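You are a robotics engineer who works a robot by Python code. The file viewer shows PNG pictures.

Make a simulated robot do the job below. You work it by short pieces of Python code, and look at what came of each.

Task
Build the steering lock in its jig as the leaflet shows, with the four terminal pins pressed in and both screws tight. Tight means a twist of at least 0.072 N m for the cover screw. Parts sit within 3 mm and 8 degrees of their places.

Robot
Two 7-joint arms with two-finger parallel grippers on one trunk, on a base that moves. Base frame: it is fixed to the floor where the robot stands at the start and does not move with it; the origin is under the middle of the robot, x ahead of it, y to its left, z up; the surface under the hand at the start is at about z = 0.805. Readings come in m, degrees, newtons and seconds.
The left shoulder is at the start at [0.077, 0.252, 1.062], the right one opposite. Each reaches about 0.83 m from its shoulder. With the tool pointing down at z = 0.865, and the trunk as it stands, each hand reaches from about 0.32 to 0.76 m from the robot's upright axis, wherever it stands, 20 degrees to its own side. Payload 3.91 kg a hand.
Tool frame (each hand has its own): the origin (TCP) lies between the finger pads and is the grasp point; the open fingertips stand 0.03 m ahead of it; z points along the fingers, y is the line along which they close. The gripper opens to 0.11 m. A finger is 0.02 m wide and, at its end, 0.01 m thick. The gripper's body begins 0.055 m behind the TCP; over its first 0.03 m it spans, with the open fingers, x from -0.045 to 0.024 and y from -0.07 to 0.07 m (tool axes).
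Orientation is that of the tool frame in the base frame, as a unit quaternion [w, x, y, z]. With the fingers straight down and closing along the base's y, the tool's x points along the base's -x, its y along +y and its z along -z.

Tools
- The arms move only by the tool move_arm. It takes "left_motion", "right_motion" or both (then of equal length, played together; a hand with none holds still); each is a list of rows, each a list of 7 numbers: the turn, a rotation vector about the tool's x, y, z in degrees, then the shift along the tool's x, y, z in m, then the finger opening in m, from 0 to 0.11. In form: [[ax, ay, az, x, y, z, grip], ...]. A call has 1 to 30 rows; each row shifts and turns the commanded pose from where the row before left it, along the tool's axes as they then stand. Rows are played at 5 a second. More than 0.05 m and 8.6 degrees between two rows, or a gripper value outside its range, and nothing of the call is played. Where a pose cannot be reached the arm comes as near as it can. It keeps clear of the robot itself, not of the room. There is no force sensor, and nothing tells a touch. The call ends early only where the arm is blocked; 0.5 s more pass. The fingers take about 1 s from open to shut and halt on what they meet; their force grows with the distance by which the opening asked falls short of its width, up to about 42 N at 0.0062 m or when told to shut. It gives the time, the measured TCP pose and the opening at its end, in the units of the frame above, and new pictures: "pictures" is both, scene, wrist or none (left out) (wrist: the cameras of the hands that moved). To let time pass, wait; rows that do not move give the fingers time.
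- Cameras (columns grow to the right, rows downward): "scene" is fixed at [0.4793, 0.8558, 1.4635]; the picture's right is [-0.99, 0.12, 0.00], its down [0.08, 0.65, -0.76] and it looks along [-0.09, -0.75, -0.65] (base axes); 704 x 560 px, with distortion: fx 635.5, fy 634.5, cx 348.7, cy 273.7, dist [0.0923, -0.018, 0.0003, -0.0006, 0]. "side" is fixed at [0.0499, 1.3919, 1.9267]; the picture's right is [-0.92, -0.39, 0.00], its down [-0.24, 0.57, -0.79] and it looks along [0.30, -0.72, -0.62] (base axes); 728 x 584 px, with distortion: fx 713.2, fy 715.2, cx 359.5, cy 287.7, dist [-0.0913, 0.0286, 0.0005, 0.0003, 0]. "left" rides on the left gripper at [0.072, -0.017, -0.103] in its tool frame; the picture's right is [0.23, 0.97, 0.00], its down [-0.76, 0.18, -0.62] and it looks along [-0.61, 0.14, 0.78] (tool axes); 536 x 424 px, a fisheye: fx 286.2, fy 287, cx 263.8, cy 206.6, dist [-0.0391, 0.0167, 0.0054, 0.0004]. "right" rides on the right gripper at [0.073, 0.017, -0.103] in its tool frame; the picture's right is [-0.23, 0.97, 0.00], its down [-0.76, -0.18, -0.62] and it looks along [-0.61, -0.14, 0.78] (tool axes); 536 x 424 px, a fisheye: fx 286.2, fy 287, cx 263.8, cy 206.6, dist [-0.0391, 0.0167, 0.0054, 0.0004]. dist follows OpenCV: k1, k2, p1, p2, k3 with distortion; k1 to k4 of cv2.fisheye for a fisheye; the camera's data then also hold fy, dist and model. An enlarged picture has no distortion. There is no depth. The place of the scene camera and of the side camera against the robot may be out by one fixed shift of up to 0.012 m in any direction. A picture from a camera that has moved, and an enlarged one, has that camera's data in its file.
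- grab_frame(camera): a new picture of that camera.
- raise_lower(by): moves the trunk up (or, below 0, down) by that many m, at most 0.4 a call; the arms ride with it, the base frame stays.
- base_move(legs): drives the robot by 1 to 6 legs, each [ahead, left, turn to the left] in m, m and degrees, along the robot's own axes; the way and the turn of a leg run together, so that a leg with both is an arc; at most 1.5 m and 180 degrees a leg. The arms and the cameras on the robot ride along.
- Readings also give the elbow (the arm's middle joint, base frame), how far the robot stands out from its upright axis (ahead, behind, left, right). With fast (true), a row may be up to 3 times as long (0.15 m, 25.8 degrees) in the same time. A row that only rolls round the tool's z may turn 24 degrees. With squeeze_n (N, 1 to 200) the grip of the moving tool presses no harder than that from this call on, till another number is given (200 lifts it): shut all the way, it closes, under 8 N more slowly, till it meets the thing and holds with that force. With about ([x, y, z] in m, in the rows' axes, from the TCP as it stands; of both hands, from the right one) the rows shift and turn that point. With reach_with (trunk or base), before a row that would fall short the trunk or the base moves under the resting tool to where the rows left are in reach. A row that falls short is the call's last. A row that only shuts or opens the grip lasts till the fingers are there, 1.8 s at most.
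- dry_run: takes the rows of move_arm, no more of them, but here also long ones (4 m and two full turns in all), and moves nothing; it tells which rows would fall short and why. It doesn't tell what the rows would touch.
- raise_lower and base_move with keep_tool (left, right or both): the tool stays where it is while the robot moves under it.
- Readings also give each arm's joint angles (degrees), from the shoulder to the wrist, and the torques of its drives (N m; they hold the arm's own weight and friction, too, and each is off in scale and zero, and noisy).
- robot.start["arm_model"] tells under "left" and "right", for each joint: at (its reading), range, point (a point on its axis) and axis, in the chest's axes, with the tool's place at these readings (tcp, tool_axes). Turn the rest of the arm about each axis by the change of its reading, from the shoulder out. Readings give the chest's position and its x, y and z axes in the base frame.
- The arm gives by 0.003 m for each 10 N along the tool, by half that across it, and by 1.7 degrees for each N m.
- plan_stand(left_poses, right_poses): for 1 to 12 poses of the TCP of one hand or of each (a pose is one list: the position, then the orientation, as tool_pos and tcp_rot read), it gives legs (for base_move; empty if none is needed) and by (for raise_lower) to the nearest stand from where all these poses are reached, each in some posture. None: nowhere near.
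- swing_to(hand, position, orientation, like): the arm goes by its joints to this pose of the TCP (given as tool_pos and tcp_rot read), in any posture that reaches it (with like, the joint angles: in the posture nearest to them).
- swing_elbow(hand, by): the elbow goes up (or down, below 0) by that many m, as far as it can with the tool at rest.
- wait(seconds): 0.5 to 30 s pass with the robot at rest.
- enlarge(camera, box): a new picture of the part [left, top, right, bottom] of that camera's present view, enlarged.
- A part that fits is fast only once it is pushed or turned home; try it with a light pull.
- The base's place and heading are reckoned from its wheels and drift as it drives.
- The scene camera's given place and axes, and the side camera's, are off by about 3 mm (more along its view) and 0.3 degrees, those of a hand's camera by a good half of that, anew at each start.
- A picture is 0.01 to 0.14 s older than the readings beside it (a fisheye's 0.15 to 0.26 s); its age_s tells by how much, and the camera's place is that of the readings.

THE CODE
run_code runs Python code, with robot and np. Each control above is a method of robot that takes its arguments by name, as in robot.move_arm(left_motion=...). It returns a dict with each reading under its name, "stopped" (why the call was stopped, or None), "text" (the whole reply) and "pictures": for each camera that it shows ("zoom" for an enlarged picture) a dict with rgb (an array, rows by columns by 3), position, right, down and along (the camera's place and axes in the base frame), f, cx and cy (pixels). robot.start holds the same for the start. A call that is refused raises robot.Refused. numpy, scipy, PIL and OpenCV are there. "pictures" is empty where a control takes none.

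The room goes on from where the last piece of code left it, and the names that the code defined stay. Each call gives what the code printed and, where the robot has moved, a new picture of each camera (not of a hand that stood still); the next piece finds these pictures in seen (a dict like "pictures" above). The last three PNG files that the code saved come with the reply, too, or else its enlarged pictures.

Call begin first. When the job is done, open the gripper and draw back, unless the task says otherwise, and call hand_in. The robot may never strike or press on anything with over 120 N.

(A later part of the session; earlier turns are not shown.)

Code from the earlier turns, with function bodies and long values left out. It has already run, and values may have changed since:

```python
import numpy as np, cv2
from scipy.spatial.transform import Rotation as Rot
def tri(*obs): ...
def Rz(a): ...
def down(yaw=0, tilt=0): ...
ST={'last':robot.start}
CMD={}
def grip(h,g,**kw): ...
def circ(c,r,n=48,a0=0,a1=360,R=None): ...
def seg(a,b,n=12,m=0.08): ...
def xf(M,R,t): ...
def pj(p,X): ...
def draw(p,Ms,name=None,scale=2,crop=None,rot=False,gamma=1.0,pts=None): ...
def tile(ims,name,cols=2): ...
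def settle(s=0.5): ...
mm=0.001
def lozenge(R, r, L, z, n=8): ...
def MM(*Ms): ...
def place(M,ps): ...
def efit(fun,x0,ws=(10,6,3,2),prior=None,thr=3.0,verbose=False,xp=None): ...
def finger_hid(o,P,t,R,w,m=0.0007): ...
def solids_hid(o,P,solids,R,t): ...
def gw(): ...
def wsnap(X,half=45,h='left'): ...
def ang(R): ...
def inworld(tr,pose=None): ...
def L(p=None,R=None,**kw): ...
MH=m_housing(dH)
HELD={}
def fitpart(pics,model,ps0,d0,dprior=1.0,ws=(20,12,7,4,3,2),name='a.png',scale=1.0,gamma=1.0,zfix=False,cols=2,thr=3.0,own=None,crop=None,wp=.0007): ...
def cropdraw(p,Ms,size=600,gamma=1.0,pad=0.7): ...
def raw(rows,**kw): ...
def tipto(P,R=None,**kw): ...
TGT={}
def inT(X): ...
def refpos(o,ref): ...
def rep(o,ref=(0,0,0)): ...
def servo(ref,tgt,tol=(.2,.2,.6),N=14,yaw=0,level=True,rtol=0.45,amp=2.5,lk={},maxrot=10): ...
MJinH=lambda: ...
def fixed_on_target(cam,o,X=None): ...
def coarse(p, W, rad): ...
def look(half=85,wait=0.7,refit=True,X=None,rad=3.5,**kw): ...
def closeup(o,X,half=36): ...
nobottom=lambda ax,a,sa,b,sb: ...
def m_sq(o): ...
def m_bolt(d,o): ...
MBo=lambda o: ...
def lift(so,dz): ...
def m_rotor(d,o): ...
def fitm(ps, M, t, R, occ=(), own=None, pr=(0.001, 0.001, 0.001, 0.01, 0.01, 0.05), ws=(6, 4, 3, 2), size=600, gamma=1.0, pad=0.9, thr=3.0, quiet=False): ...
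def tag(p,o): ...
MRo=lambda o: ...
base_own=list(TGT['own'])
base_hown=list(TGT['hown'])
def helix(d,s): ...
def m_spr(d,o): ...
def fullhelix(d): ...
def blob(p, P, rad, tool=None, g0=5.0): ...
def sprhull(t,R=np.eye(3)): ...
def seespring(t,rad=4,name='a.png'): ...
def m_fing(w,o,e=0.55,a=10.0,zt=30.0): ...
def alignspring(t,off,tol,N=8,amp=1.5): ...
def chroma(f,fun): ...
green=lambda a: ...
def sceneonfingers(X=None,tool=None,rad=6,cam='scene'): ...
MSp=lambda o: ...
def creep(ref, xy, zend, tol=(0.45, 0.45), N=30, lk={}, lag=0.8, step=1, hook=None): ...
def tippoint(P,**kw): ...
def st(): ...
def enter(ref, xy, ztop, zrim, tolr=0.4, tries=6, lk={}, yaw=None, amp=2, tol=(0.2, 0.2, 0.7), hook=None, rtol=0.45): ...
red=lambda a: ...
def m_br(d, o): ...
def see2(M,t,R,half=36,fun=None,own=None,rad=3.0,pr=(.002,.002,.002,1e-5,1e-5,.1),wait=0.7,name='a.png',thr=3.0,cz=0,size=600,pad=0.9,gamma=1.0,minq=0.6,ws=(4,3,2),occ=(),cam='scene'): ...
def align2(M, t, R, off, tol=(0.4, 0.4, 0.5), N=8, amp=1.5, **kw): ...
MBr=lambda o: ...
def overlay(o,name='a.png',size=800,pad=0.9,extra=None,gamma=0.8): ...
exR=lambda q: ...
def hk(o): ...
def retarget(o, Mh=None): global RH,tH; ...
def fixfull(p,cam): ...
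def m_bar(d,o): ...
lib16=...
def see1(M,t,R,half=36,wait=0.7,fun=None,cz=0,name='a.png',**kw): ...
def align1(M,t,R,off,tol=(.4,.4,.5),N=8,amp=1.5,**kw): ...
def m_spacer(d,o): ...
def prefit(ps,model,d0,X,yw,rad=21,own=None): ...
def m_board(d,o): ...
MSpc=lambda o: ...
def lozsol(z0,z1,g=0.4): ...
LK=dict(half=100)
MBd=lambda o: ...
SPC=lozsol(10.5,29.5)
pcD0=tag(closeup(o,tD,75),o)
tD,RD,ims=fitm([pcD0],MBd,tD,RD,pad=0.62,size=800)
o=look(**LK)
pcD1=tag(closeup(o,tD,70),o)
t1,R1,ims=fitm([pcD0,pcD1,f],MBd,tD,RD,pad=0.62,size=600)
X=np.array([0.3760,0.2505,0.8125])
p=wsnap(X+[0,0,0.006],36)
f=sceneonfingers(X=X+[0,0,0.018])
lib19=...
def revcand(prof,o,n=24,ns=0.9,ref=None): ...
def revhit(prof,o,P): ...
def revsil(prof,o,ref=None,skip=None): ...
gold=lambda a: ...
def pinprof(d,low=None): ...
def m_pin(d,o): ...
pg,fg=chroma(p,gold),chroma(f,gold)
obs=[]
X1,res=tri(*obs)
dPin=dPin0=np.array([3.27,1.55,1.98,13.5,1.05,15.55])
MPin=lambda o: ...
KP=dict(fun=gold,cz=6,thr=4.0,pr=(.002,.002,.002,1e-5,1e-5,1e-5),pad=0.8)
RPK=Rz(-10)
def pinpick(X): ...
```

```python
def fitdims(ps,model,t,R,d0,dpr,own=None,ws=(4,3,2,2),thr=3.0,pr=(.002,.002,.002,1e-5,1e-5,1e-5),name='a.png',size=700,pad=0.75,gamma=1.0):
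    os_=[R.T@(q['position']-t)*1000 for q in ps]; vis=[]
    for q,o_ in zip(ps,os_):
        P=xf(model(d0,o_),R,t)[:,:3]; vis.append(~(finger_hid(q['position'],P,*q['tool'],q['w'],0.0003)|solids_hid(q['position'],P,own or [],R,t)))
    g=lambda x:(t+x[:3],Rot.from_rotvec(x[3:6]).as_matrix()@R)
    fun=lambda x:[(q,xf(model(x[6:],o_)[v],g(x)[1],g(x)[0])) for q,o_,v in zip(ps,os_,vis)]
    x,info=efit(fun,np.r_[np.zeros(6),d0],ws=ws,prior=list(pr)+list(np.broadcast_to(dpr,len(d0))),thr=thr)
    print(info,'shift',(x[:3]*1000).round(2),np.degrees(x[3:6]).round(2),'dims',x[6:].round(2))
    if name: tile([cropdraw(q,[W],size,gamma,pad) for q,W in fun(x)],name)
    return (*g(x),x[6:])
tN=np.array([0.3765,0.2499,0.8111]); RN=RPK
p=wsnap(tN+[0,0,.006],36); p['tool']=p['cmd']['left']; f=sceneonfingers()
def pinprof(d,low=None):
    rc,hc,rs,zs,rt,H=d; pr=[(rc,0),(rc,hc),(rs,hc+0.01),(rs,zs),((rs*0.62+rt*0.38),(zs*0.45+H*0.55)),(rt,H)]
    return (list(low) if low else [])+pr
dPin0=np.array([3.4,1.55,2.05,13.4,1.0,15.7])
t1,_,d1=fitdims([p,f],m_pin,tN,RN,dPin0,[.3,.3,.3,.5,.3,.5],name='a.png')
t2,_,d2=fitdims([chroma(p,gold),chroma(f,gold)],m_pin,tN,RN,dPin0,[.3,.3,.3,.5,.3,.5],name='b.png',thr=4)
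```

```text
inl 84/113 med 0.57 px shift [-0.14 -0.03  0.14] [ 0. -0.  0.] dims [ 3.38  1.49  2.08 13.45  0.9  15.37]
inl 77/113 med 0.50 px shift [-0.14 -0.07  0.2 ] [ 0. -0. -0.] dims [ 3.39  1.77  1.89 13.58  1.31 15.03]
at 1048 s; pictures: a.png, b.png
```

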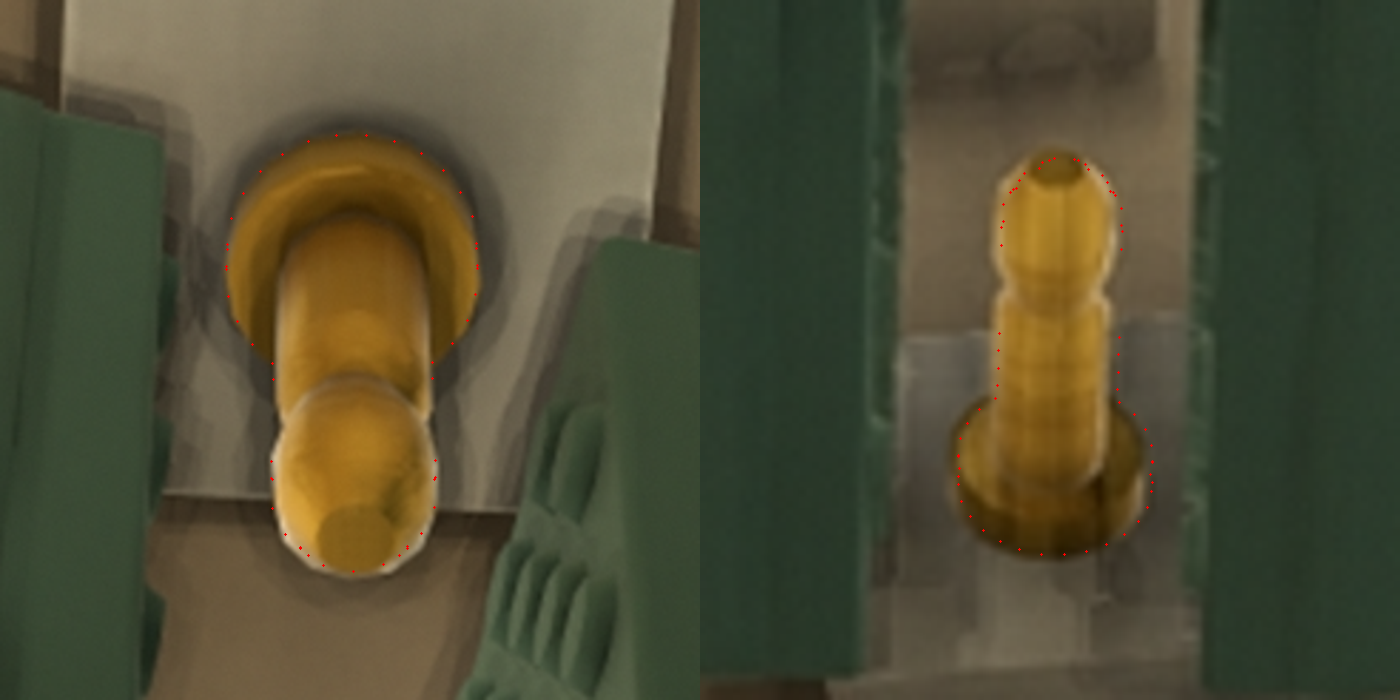

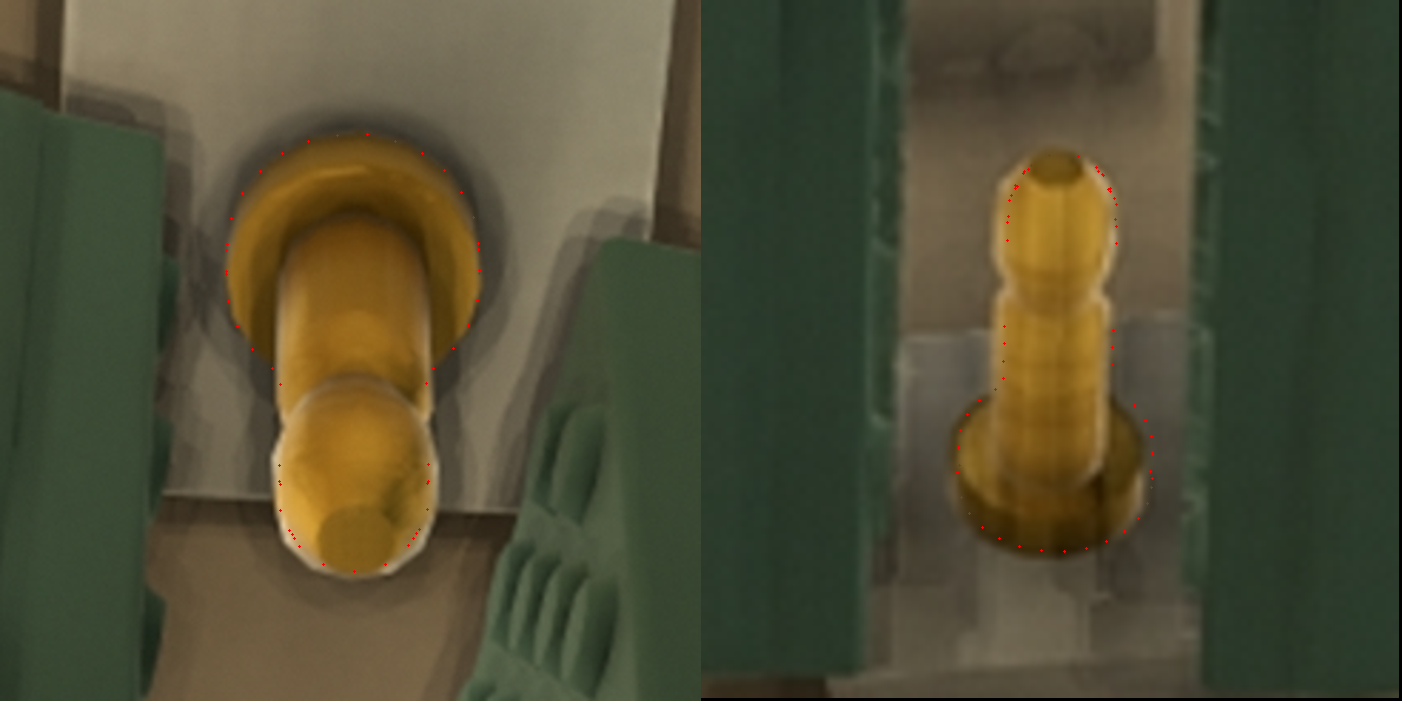

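```python
src=lib16[:lib16.index('def align2')].replace("x,info=efit(lambda x:[(q,xf(m,g(x)[1],g(x)[0])) for q,m in zip(ps,Ms)],np.zeros(6),ws=ws,prior=pr,thr=thr)",
 "sl=lambda x:[ps[0],setpose(ps[1],ps[1]['position']+x[6]*np.array(ps[1]['right']),camR(ps[1]))]\n    x,info=efit(lambda x:[(q,xf(m,g(x)[1],g(x)[0])) for q,m in zip(sl(x),Ms)],np.zeros(7),ws=ws,prior=list(pr)+[.0003],thr=thr); ps=sl(x)").replace("Rot.from_rotvec(x[3:])","Rot.from_rotvec(x[3:6])")
exec(src); open('lib20.py','w').write(src)
dPin=dPin0=np.array([3.4,1.5,2.04,13.7,1.05,15.55])
KP=dict(cz=6,pr=(.002,.002,.002,1e-5,1e-5,1e-5),pad=0.8,minq=0.5)
tN,RN,ps=align2(MPin,tN,RN,[0,5,6.4],tol=(.3,.7,.7),amp=1.0,N=12,rad=0,**KP)
t2,R2,ps2=see2(MPin,tN,RN,rad=0,wait=0,**{**KP,'pr':(.002,.002,.002,.05,.05,1e-5),'size':800})
```

```text
part [0.3763 0.2499 0.8113] ypr [-10.  -0.  -0.] tip-part [1.19 5.06 5.93] inl 93/115 med 0.47 px [53, 62] fingers 13/16 
part [0.3763 0.2498 0.8113] ypr [-10.    -0.31  -0.57] tip-part [1.17 5.1  5.93] inl 100/115 med 0.43 px [53, 62] fingers 13/16
at 1049 s; pictures: scene, side, a.png
```

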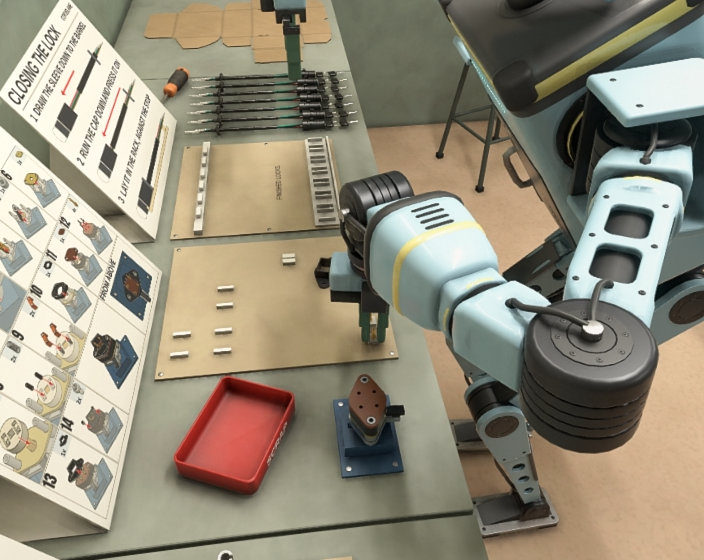

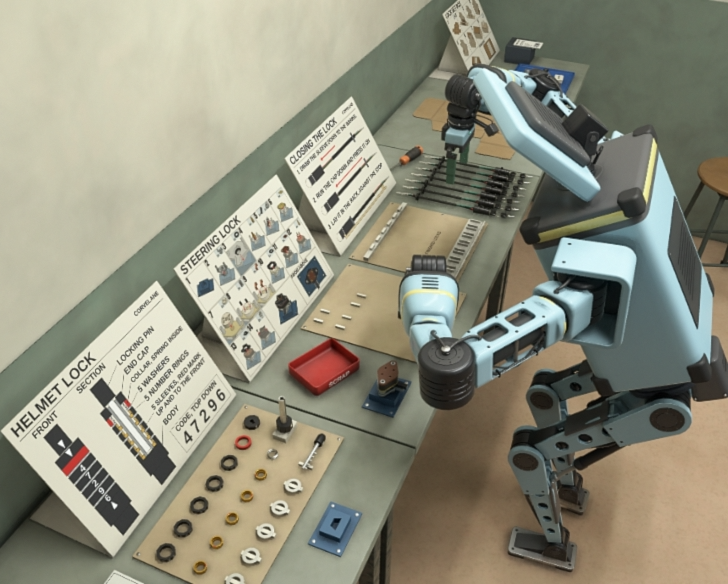

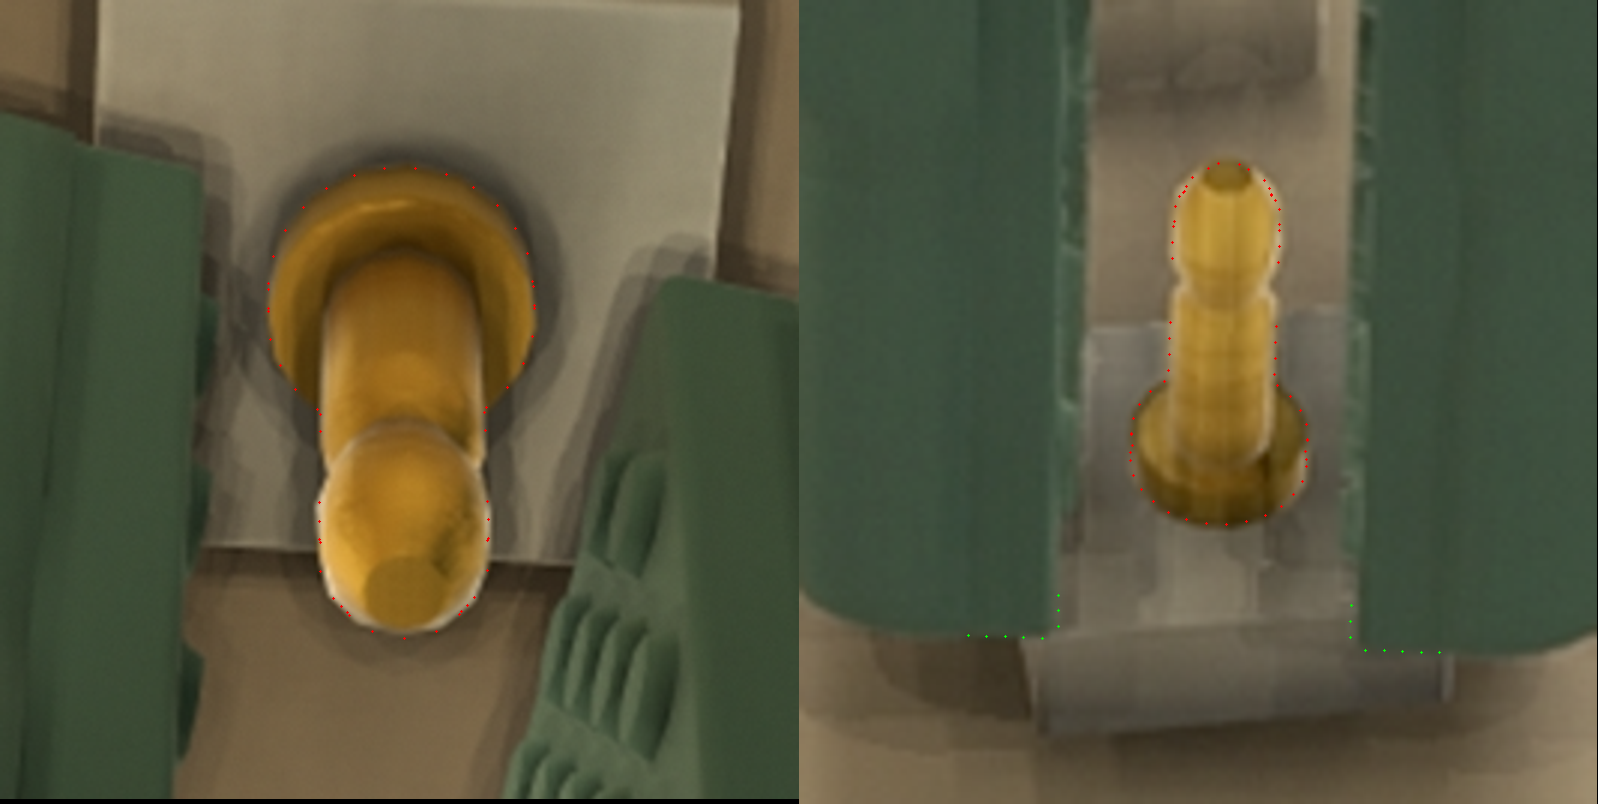

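```python
c,Rc=CMD['left']; tr0=(Rc.T@(tN-c),Rc.T@RN); print(tr0[0]*1000)
grip('left',0.0,squeeze_n=200); settle(0.7); print(gw())
tr=(tr0[0]*[1,0,1],tr0[1]); t,R=inworld(tr)
p=wsnap(t+[0,0,.004],36); ims=[cropdraw(p,[xf(MPin(R.T@(p['position']-t)*1000),R,t)],600,pad=0.9)]
raw([(0,0,1)]*6); raw([(0,0,3)]*6); settle(0.7); print(gw())
t,R=inworld(tr); p=wsnap(t+[0,0,.004],36); p['tool']=p['cmd']['left']; f=sceneonfingers()
ims+=[cropdraw(q,[xf(MPin(R.T@(q['position']-t)*1000),R,t)]+([q['Wf']] if 'Wf' in q else []),600,pad=0.9) for q in(p,f)]
tile(ims,'a.png',3)
```

```text
[ 5.1867  0.292  35.9337]
left t 1049.2 pos [0.3773 0.2552 0.8469] yaw/tilt/roll [79.86  0.07  0.09] grip 0.0023 meas-cmd mm [-0.2  0.3 -0.3] rot [ 0.09  0.07 -0.14]
0.0023
0.0023
at 1054 s; pictures: scene, left, side, a.png
```

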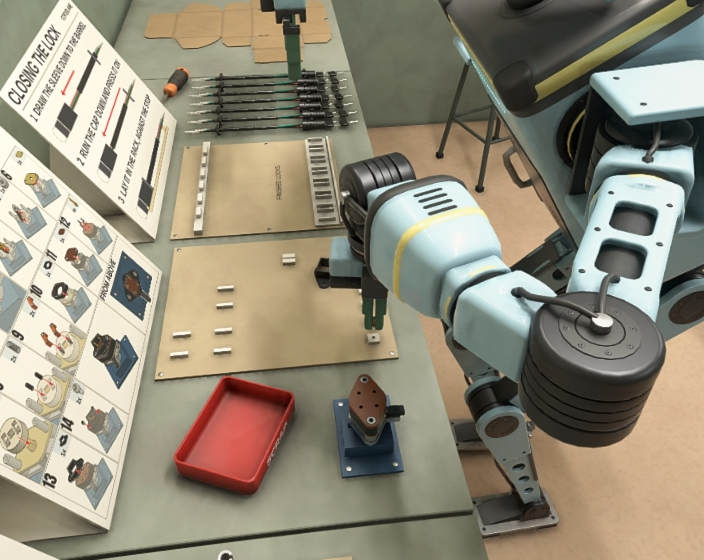

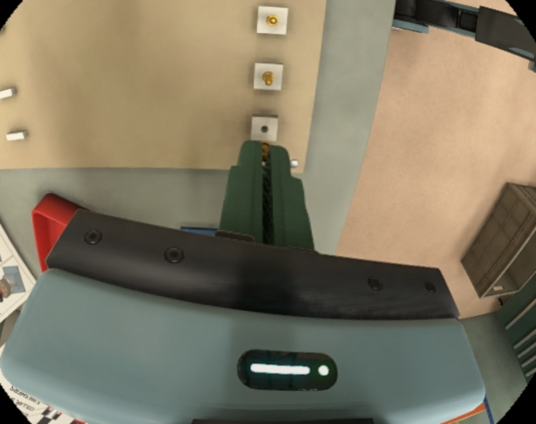

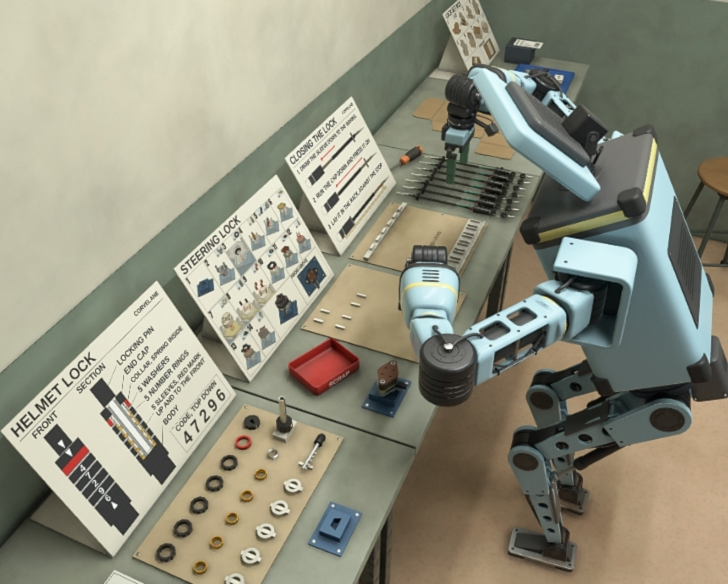

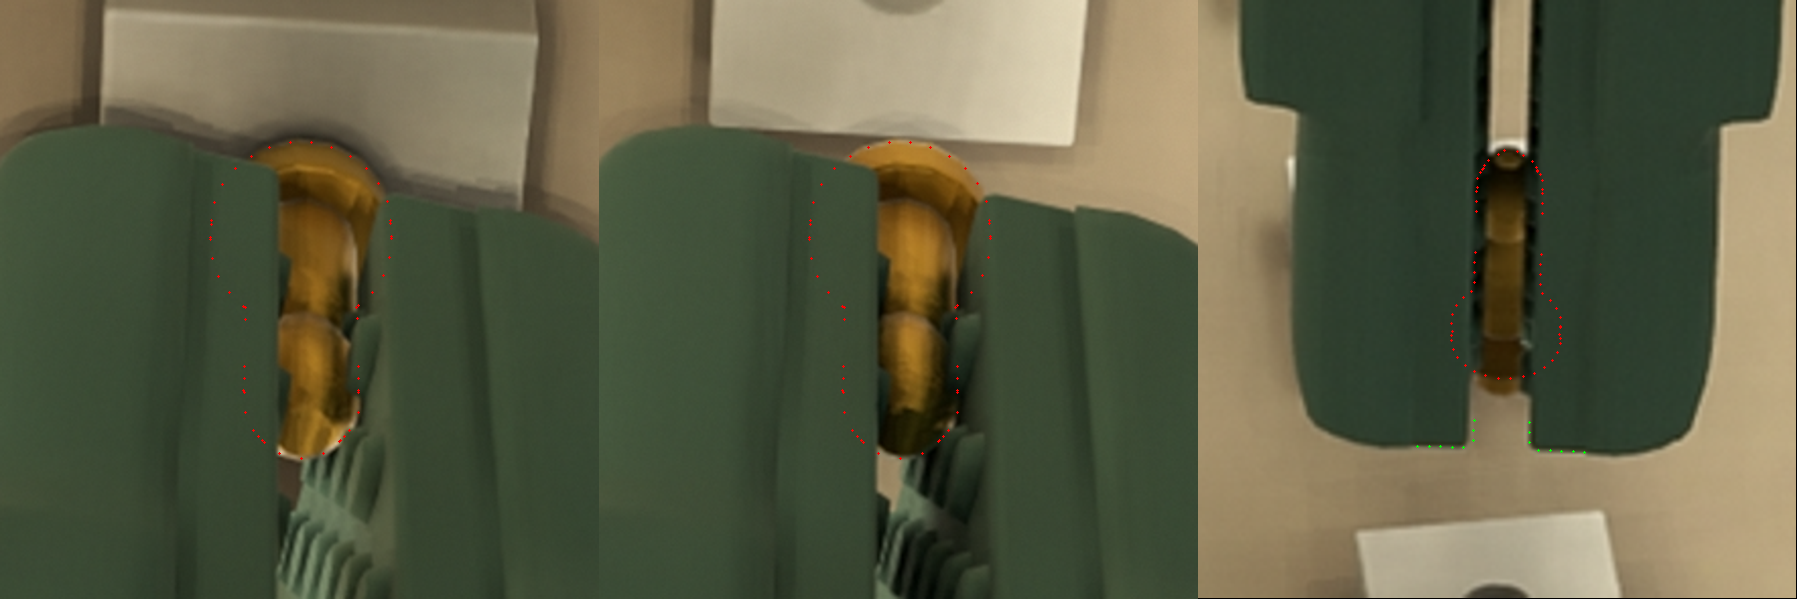

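```python
LOW=[(1.1,-4.0),(1.9,-3.0),(1.9,-0.01)]
def m_pinfull(o): return revsil(pinprof(dPin,LOW),o,skip=lambda P:(abs(P[:,2]-9.5)<1.6))
PINSOL=[('c',0,0,3.7,-0.2,1.8),('c',0,0,2.4,-4,16)]
HELD.clear(); HELD.update(M=m_pinfull,tr=tr,solid=PINSOL,own=None,half=36,c=(0,0,4))
REF=(0,0,-4); NRP=dict(refit=False,close=True,half=90)
PINS=[]
def pinsol(): return sum([[('c',x,y,3.7,29.6,31.8),('c',x,y,2.4,29.6,46)] for x,y in PINS],[])
MBtop=MM(lozenge(21.85,8.4,29,0),circ([0,29,0],5.47,16),circ([0,-29,0],5.47,16),*[circ([a*9,b*10,0],2.12,12) for a in(-1,1) for b in(-1,1)])
def reboard(o,name='b.png'):
    global tD,RD
    TGT['own']=base_own+SPC+pinsol(); TGT['hown']=base_hown+SPC+pinsol()
    retarget(o); o=look(**{**NRP,'wait':0})
    pc=tag(closeup(o,tD,66),o); f,Wt=fixed_on_target('scene',o); tag(f,o)
    occ=pinsol()+([('c',*inT(o['part'][0])[:2],3.8,inT(o['part'][0])[2]-4,inT(o['part'][0])[2]+16)] if HELD else [])
    tD,RD,ims=fitm([pc,f],MBtop,tD,TGT['R']@Rz(ang(TGT['R'].T@RD)[0]),occ=occ,pr=(.001,.001,.0005,1e-5,1e-5,.02),pad=0.62)
    TGT['M']=np.vstack([MH,MJinH(),xf(MBtop,TGT['R'].T@RD,TGT['R'].T@(tD-TGT['t']))])
    if name: tile(ims,name)
def holexy(a,b): return inT(tD+RD@np.array([9*a,10*b,0])*mm)[:2]
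def pinto(xy,z,**kw):
    c,Rc=CMD['left']; t,R=inworld(HELD['tr']); cur=t+R@np.array(REF)*mm
    return L(c+TGT['t']+TGT['R']@np.r_[xy,z]*mm-cur,**kw)
L([CMD['left'][0][0],CMD['left'][0][1],0.94],quiet=True)
pinto([9,-10],66,step=0.03); o=look(**NRP); rep(o,REF)
pinto([0,8],56,step=0.01,quiet=True); o=look(**NRP); reboard(o)
HX=holexy(1,-1); print(HX)
pinto(HX,46,step=0.01,quiet=True); o=look(**NRP); rep(o,REF)
pinto(HX,34,step=0.004,quiet=True); o=look(**NRP); rep(o,REF)
exB=lambda q:[xf(MBtop,RD,tD)]
f=overlay(o,extra=exB,pad=1.0)
```

```text
left t 1055.9 pos [0.419  0.395  0.9451] yaw/tilt/roll [79.86  0.07  0.09] grip 0.0023 meas-cmd mm [ 2.3  0.3 -0.3] rot [ 0.09  0.07 -0.14]
ref [ 9.84 -9.18 67.41] ypr [-9.4   0.13  0.08] | in tool [ 5.19  0.   35.93] | tip [10.71 -4.08 77.35] ('', 'inl 119/127 med 0.16 px')
housing in jig [-0.21 -0.11 17.1 ] [-0.39  0.    0.  ] inl 135/139 med 0.15 px
scene trim [ 0.14 -0.81 -1.15] inl 111/159 med 0.42 px
fitm at [-0.    0.01 30.02] ypr [-0.07 -0.   -0.  ] inl 167/194 med 0.29 px [110, 84]
[ 8.9869 -9.9966]
ref [  8.51 -10.3   45.82] ypr [-9.3   0.21  0.13] | in tool [ 5.19  0.   35.93] | tip [ 9.38 -5.21 55.76] ('', 'inl 184/196 med 0.22 px')
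ref [  8.59 -10.09  34.55] ypr [-9.28  0.22  0.14] | in tool [ 5.19  0.   35.93] | tip [ 9.46 -5.   44.49] ('', 'inl 168/186 med 0.23 px')
scene trim [ 0.15 -0.55 -0.75] inl 192/253 med 0.37 px
at 1062 s; pictures: scene, left, side, b.png, a.png
```

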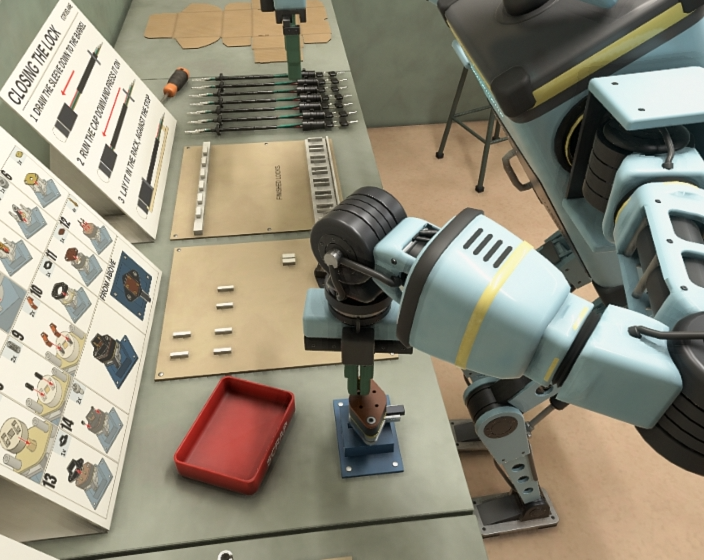

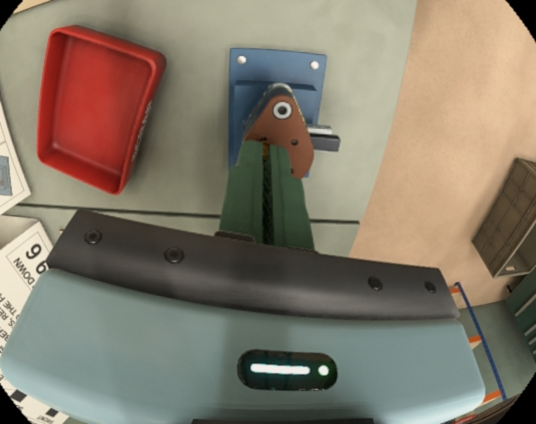

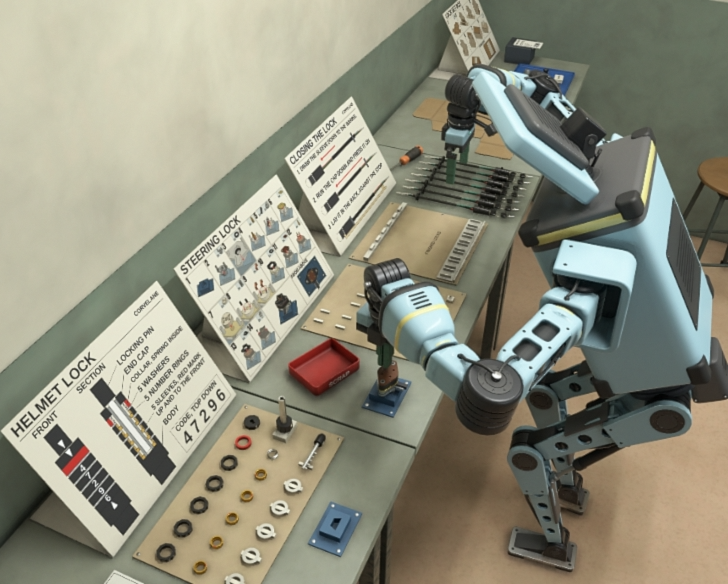

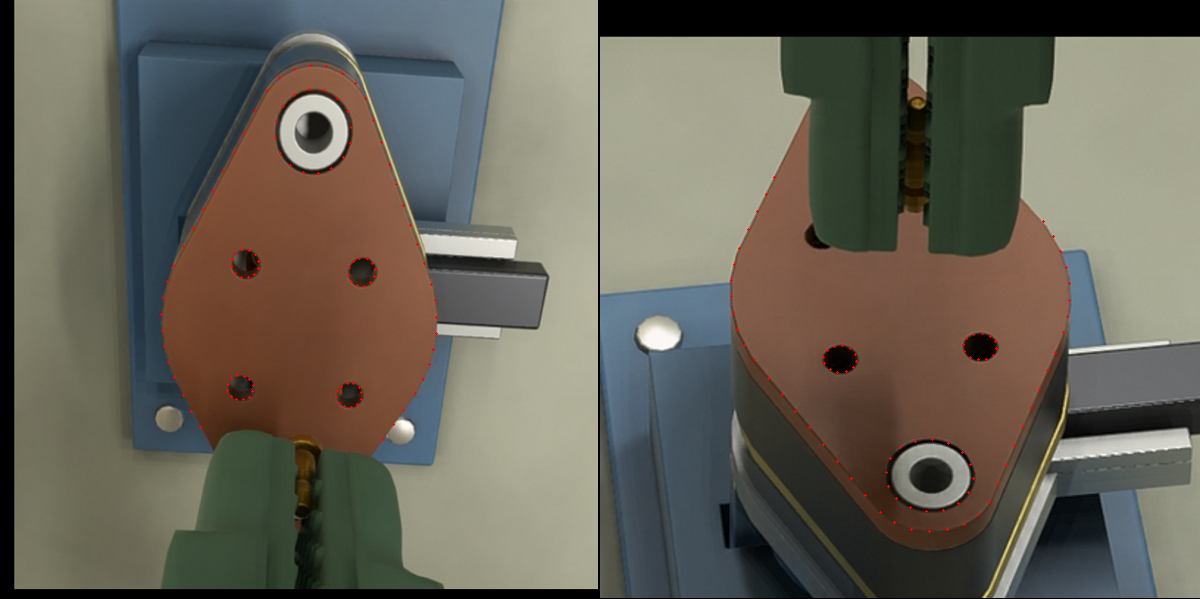

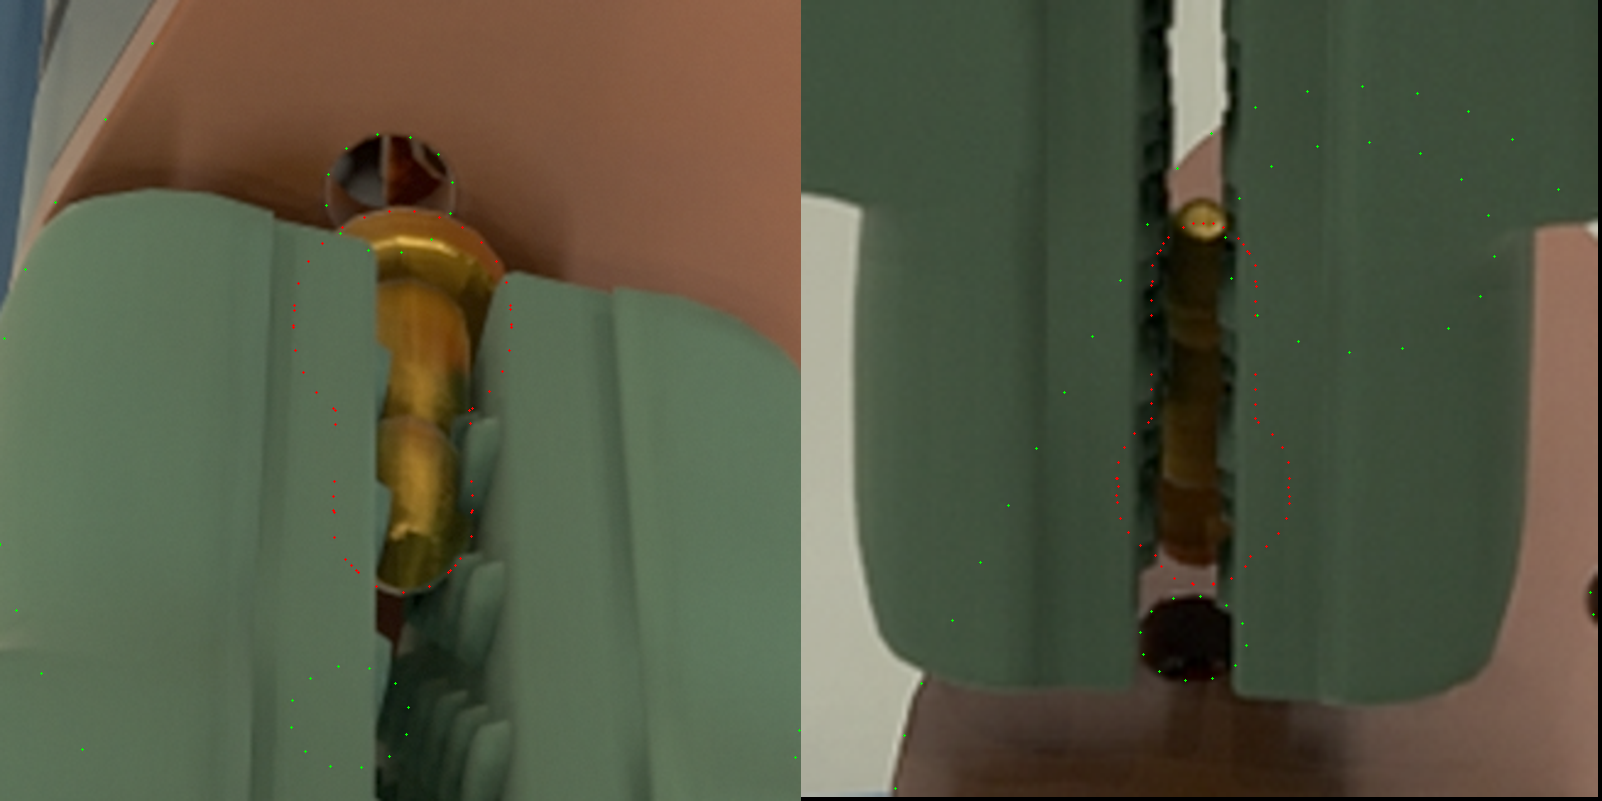

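```python
lib21='''
def shift2(f,W,rad=1.5,ws=(3,2,2),g=None,thr=3.0):
    # shift (m; across the picture, down the picture) that brings the model points W on their edges
    X=W[:,:3].mean(0); dep=(X-f['position'])@f['along']; B=np.array([f['right'],f['down']]).T
    d,_=coarse(chroma(f,g) if g else f,W,rad*mm*f['f']/dep) if rad else (np.zeros(2),0); x0=d*dep/f['f']
    x,info=efit(lambda x:[(f,xf(W,np.eye(3),B@(x0+x)))],np.zeros(2),ws=ws,prior=[.002]*2,thr=thr)
    return x0+x,info,xf(W,np.eye(3),B@(x0+x))
greenf=lambda a:200*(a[...,1]-a[...,0])/(a[...,1]+a[...,0]+10)
def rayfix(o,f,s,X):
    # the move along the hand camera's ray through X that gives the shift s[1] down the scene picture
    u=o['pt']['position']-X; u/=np.linalg.norm(u); k=s[1]/(u@f['down'])
    return k*u,(s[0]-k*(u@f['right']))*1000
'''
exec(lib21); open('lib21.py','w').write(lib21)
c,Rc=o['tool']; t,R=o['part']
Wf=xf(m_fing(gw(),Rc.T@(f['position']-c)*1000),Rc,c); s,info,W1=shift2(f,Wf,g=greenf); print('fingers',s*1000,info,rayfix(o,f,s,t))
Wt=xf(MM(circ([0,0,15.55],1.0,16)),R,t); s2,info,W2=shift2(f,Wt); print('pin top',s2*1000,info,rayfix(o,f,s2,t))
d,_=rayfix(o,f,s2,t)
cropdraw(f,[xf(m_pinfull(R.T@(f['position']-t)*1000),R,t+d),W1,W2],900,gamma=0.55,pad=0.7).save('a.png')
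```

```text
fingers [ 0.0641 -0.6414] inl 15/16 med 0.31 px (array([ 0.    , -0.0003,  0.0006]), np.float64(0.12286760402928447))
pin top [-0.1006 -0.993 ] inl 14/16 med 0.26 px (array([ 0.    , -0.0005,  0.0009]), np.float64(-0.009623600924980782))
at 1062 s; pictures: a.png
```

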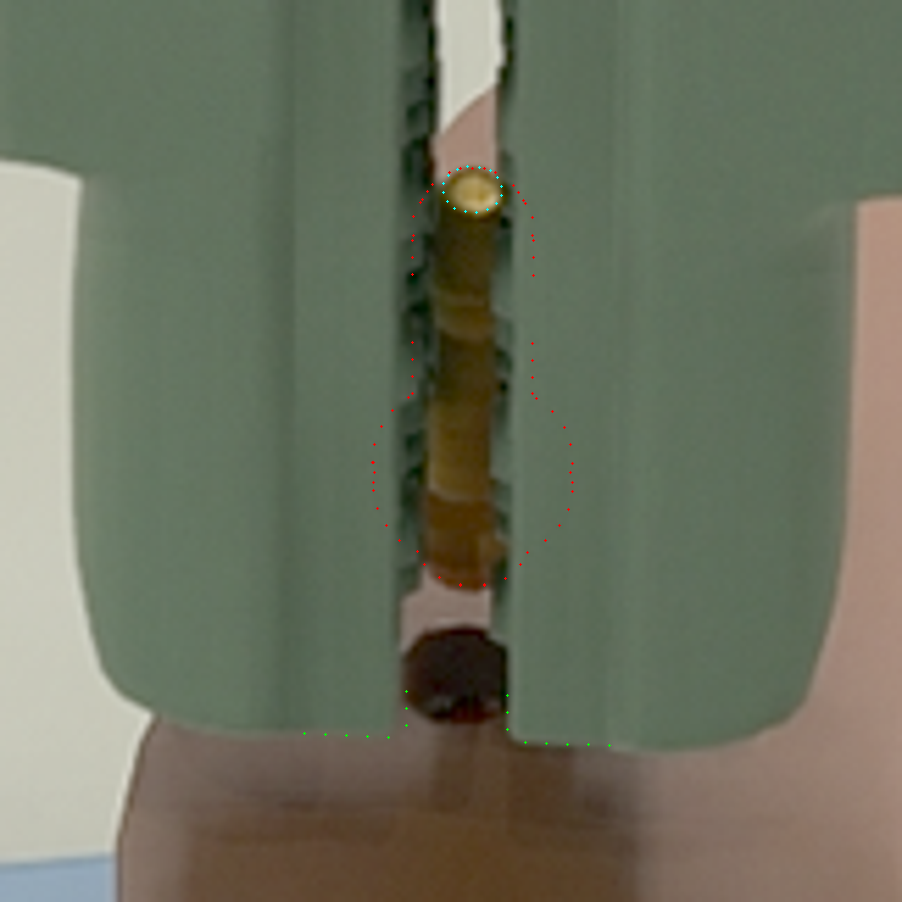

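```python
def applyray(o,dl):
    t,R=o['part']; u=o['pt']['position']-t; u/=np.linalg.norm(u)
    HELD['tr']=(HELD['tr'][0]+o['tool'][1].T@u*dl*mm,HELD['tr'][1])
def pincheck(o,name='a.png'):
    f=overlay(o,extra=exB,pad=1.0,gamma=0.6,name=name); t,R=o['part']; c,Rc=o['tool']
    s,info,W1=shift2(f,xf(m_fing(gw(),Rc.T@(f['position']-c)*1000),Rc,c),g=greenf)
    s2,info2,W2=shift2(f,xf(MM(circ([0,0,15.8],1.0,16)),R,t)); print('scene: fingers',(s*1000).round(2),info,'pin top',(s2*1000).round(2),info2)
    return s2*1000
applyray(o,0.82)
raw([(0,0,-2),(0,0,-1)])
o,ok=servo(REF,np.r_[HX,31.6],tol=(.15,.15,.6),yaw=None,lk=NRP,amp=1.5,N=30,rtol=0.5); print(ok)
pincheck(o)
```

```text
0 err [-0.14 -0.77  0.89] rot [ 0.19  0.18 -0.  ] ('', 'inl 163/179 med 0.25 px')
1 err [-0.07 -0.31 -0.22] rot [ 0.16  0.18 -0.  ] ('', 'inl 169/182 med 0.24 px')
2 err [-0.05  0.2  -1.17] rot [ 0.16  0.17 -0.  ] ('', 'inl 170/182 med 0.25 px')
3 err [-0.12  0.27 -0.19] rot [ 0.16  0.18 -0.  ] ('', 'inl 169/183 med 0.23 px')
4 err [-0.05  0.26 -0.11] rot [ 0.17  0.19 -0.  ] ('', 'inl 170/183 med 0.25 px')
5 err [-0.05  0.28 -0.05] rot [ 0.16  0.18 -0.  ] ('', 'inl 170/183 med 0.26 px')
6 err [-0.05  0.31 -0.08] rot [ 0.15  0.19 -0.  ] ('', 'inl 173/183 med 0.25 px')
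7 err [ 0.44 -0.02  0.  ] rot [ 0.17  0.18 -0.  ] ('', 'inl 172/182 med 0.24 px')
8 err [-0.06  0.03 -0.01] rot [ 0.16  0.2  -0.  ] ('', 'inl 170/183 med 0.26 px')
True
scene trim [ 0.15 -0.53 -0.72] inl 189/249 med 0.36 px
scene: fingers [-0.08 -0.58] inl 15/16 med 0.27 px pin top [-0.05 -0.06] inl 13/16 med 0.18 px
at 1075 s; pictures: scene, left, side, a.png
```

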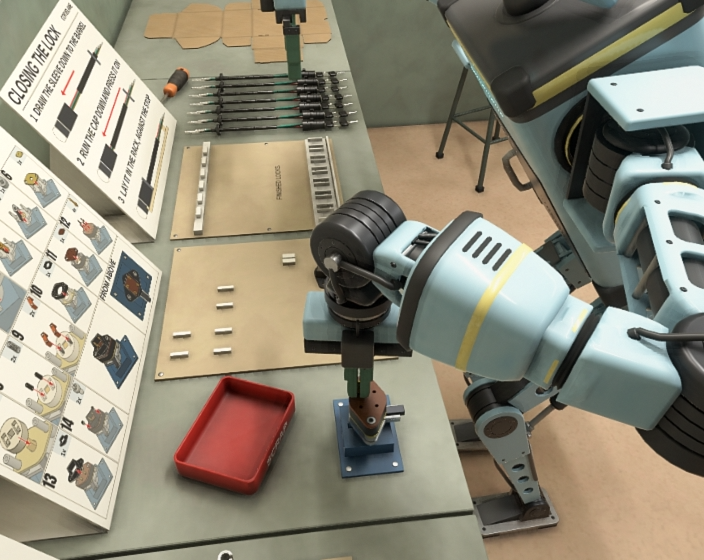

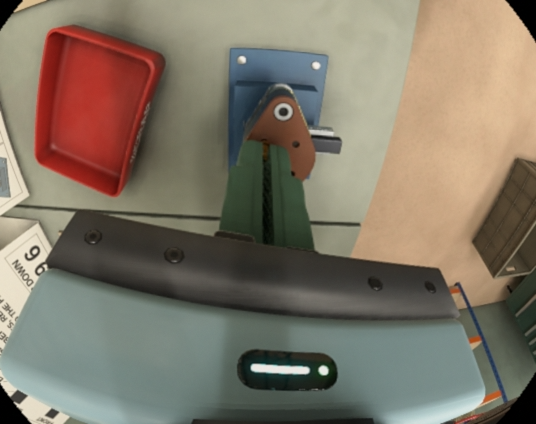

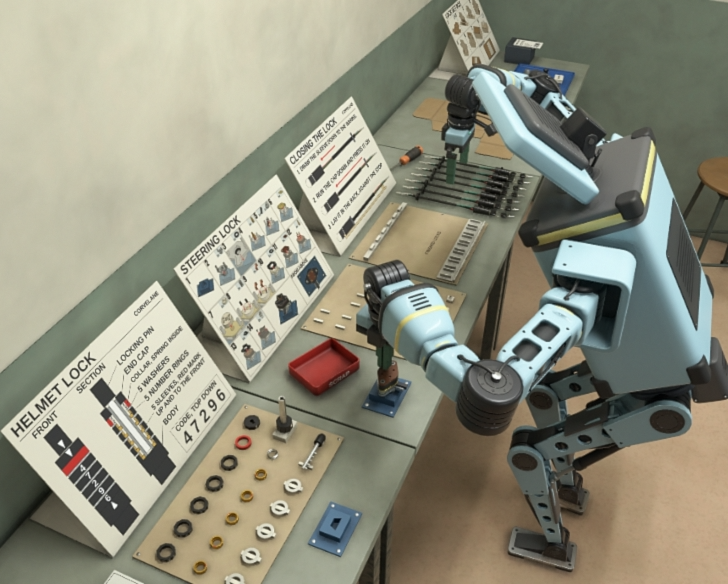

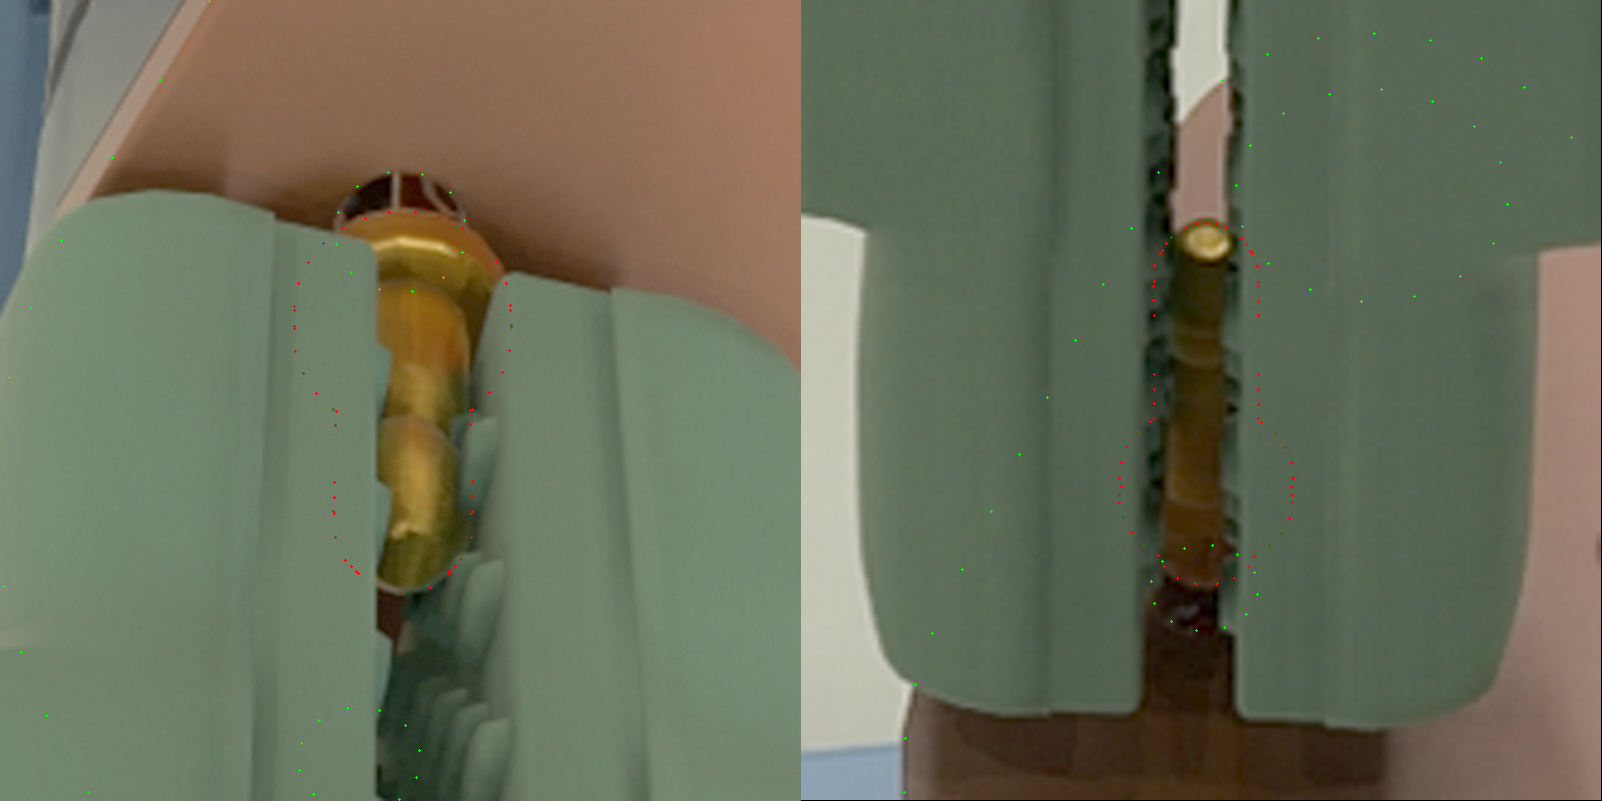

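```python
def push(steps,lagmax,zstop=None,z0=None):
    o=look(**{**NRP,'wait':0}); z0=refpos(o,REF)[2] if z0 is None else z0
    for s in steps:
        raw([(0,0,-1)]*s); z0-=s; o=look(**NRP); r=refpos(o,REF); lg=r[2]-z0
        print('ref',r.round(2),'err',(r[:2]-HX).round(2),'lag %.2f'%lg,'ypr',ang(TGT['R'].T@o['part'][1]),np.array(ST['last']['left_joint torques']),o['info'][1][4:12])
        if lg>lagmax or (zstop is not None and r[2]<zstop): break
    return o,z0
print(np.array(ST['last']['left_joint torques']))
o,zc=push([1]*8,2.0)
pincheck(o)
```

```text
[10.48  0.47  8.04 -1.17  0.07 -0.02 -0.18]
ref [  8.93 -10.    30.59] err [-0.06  0.  ] lag -0.01 ypr [-9.28  0.19  0.12] [10.43  1.09  7.82 -1.08  0.1  -0.01 -0.12] 169/178 
ref [ 8.89 -9.95 29.54] err [-0.1   0.05] lag -0.06 ypr [-9.27  0.19  0.13] [10.7   0.81  8.02 -1.02  0.09  0.   -0.15] 166/181 
ref [ 8.87 -9.95 28.61] err [-0.12  0.04] lag 0.01 ypr [-9.26  0.19  0.14] [10.88  1.3   8.07 -1.07  0.08 -0.04 -0.13] 166/178 
ref [ 8.82 -9.9  27.53] err [-0.17  0.1 ] lag -0.07 ypr [-9.26  0.19  0.12] [10.58  1.2   7.82 -1.12  0.09  0.04 -0.14] 165/178 
ref [ 8.78 -9.86 26.5 ] err [-0.2   0.13] lag -0.10 ypr [-9.26  0.19  0.11] [10.53  1.04  7.9  -0.95  0.11  0.01 -0.15] 163/177 
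ref [ 8.98 -9.89 26.5 ] err [-0.01  0.11] lag 0.90 ypr [-9.28  0.12  0.11] [ 9.35  1.16  6.97 -0.74  0.23 -0.04 -0.13] 164/176 
ref [ 9.01 -9.87 26.46] err [0.02 0.13] lag 1.85 ypr [-9.24  0.11  0.11] [ 8.64  0.47  6.37 -0.88  0.19 -0.01 -0.19] 161/176 
ref [ 9.08 -9.89 26.45] err [0.09 0.1 ] lag 2.85 ypr [-9.21  0.03  0.1 ] [ 8.12  0.47  5.75 -0.64  0.17  0.05 -0.12] 154/176 
scene trim [ 0.1  -0.31 -0.49] inl 173/238 med 0.51 px
scene: fingers [-0.1  -0.56] inl 15/16 med 0.19 px pin top [-0.1  -0.05] inl 12/16 med 0.29 px
at 1084 s; pictures: scene, left, side, a.png
```

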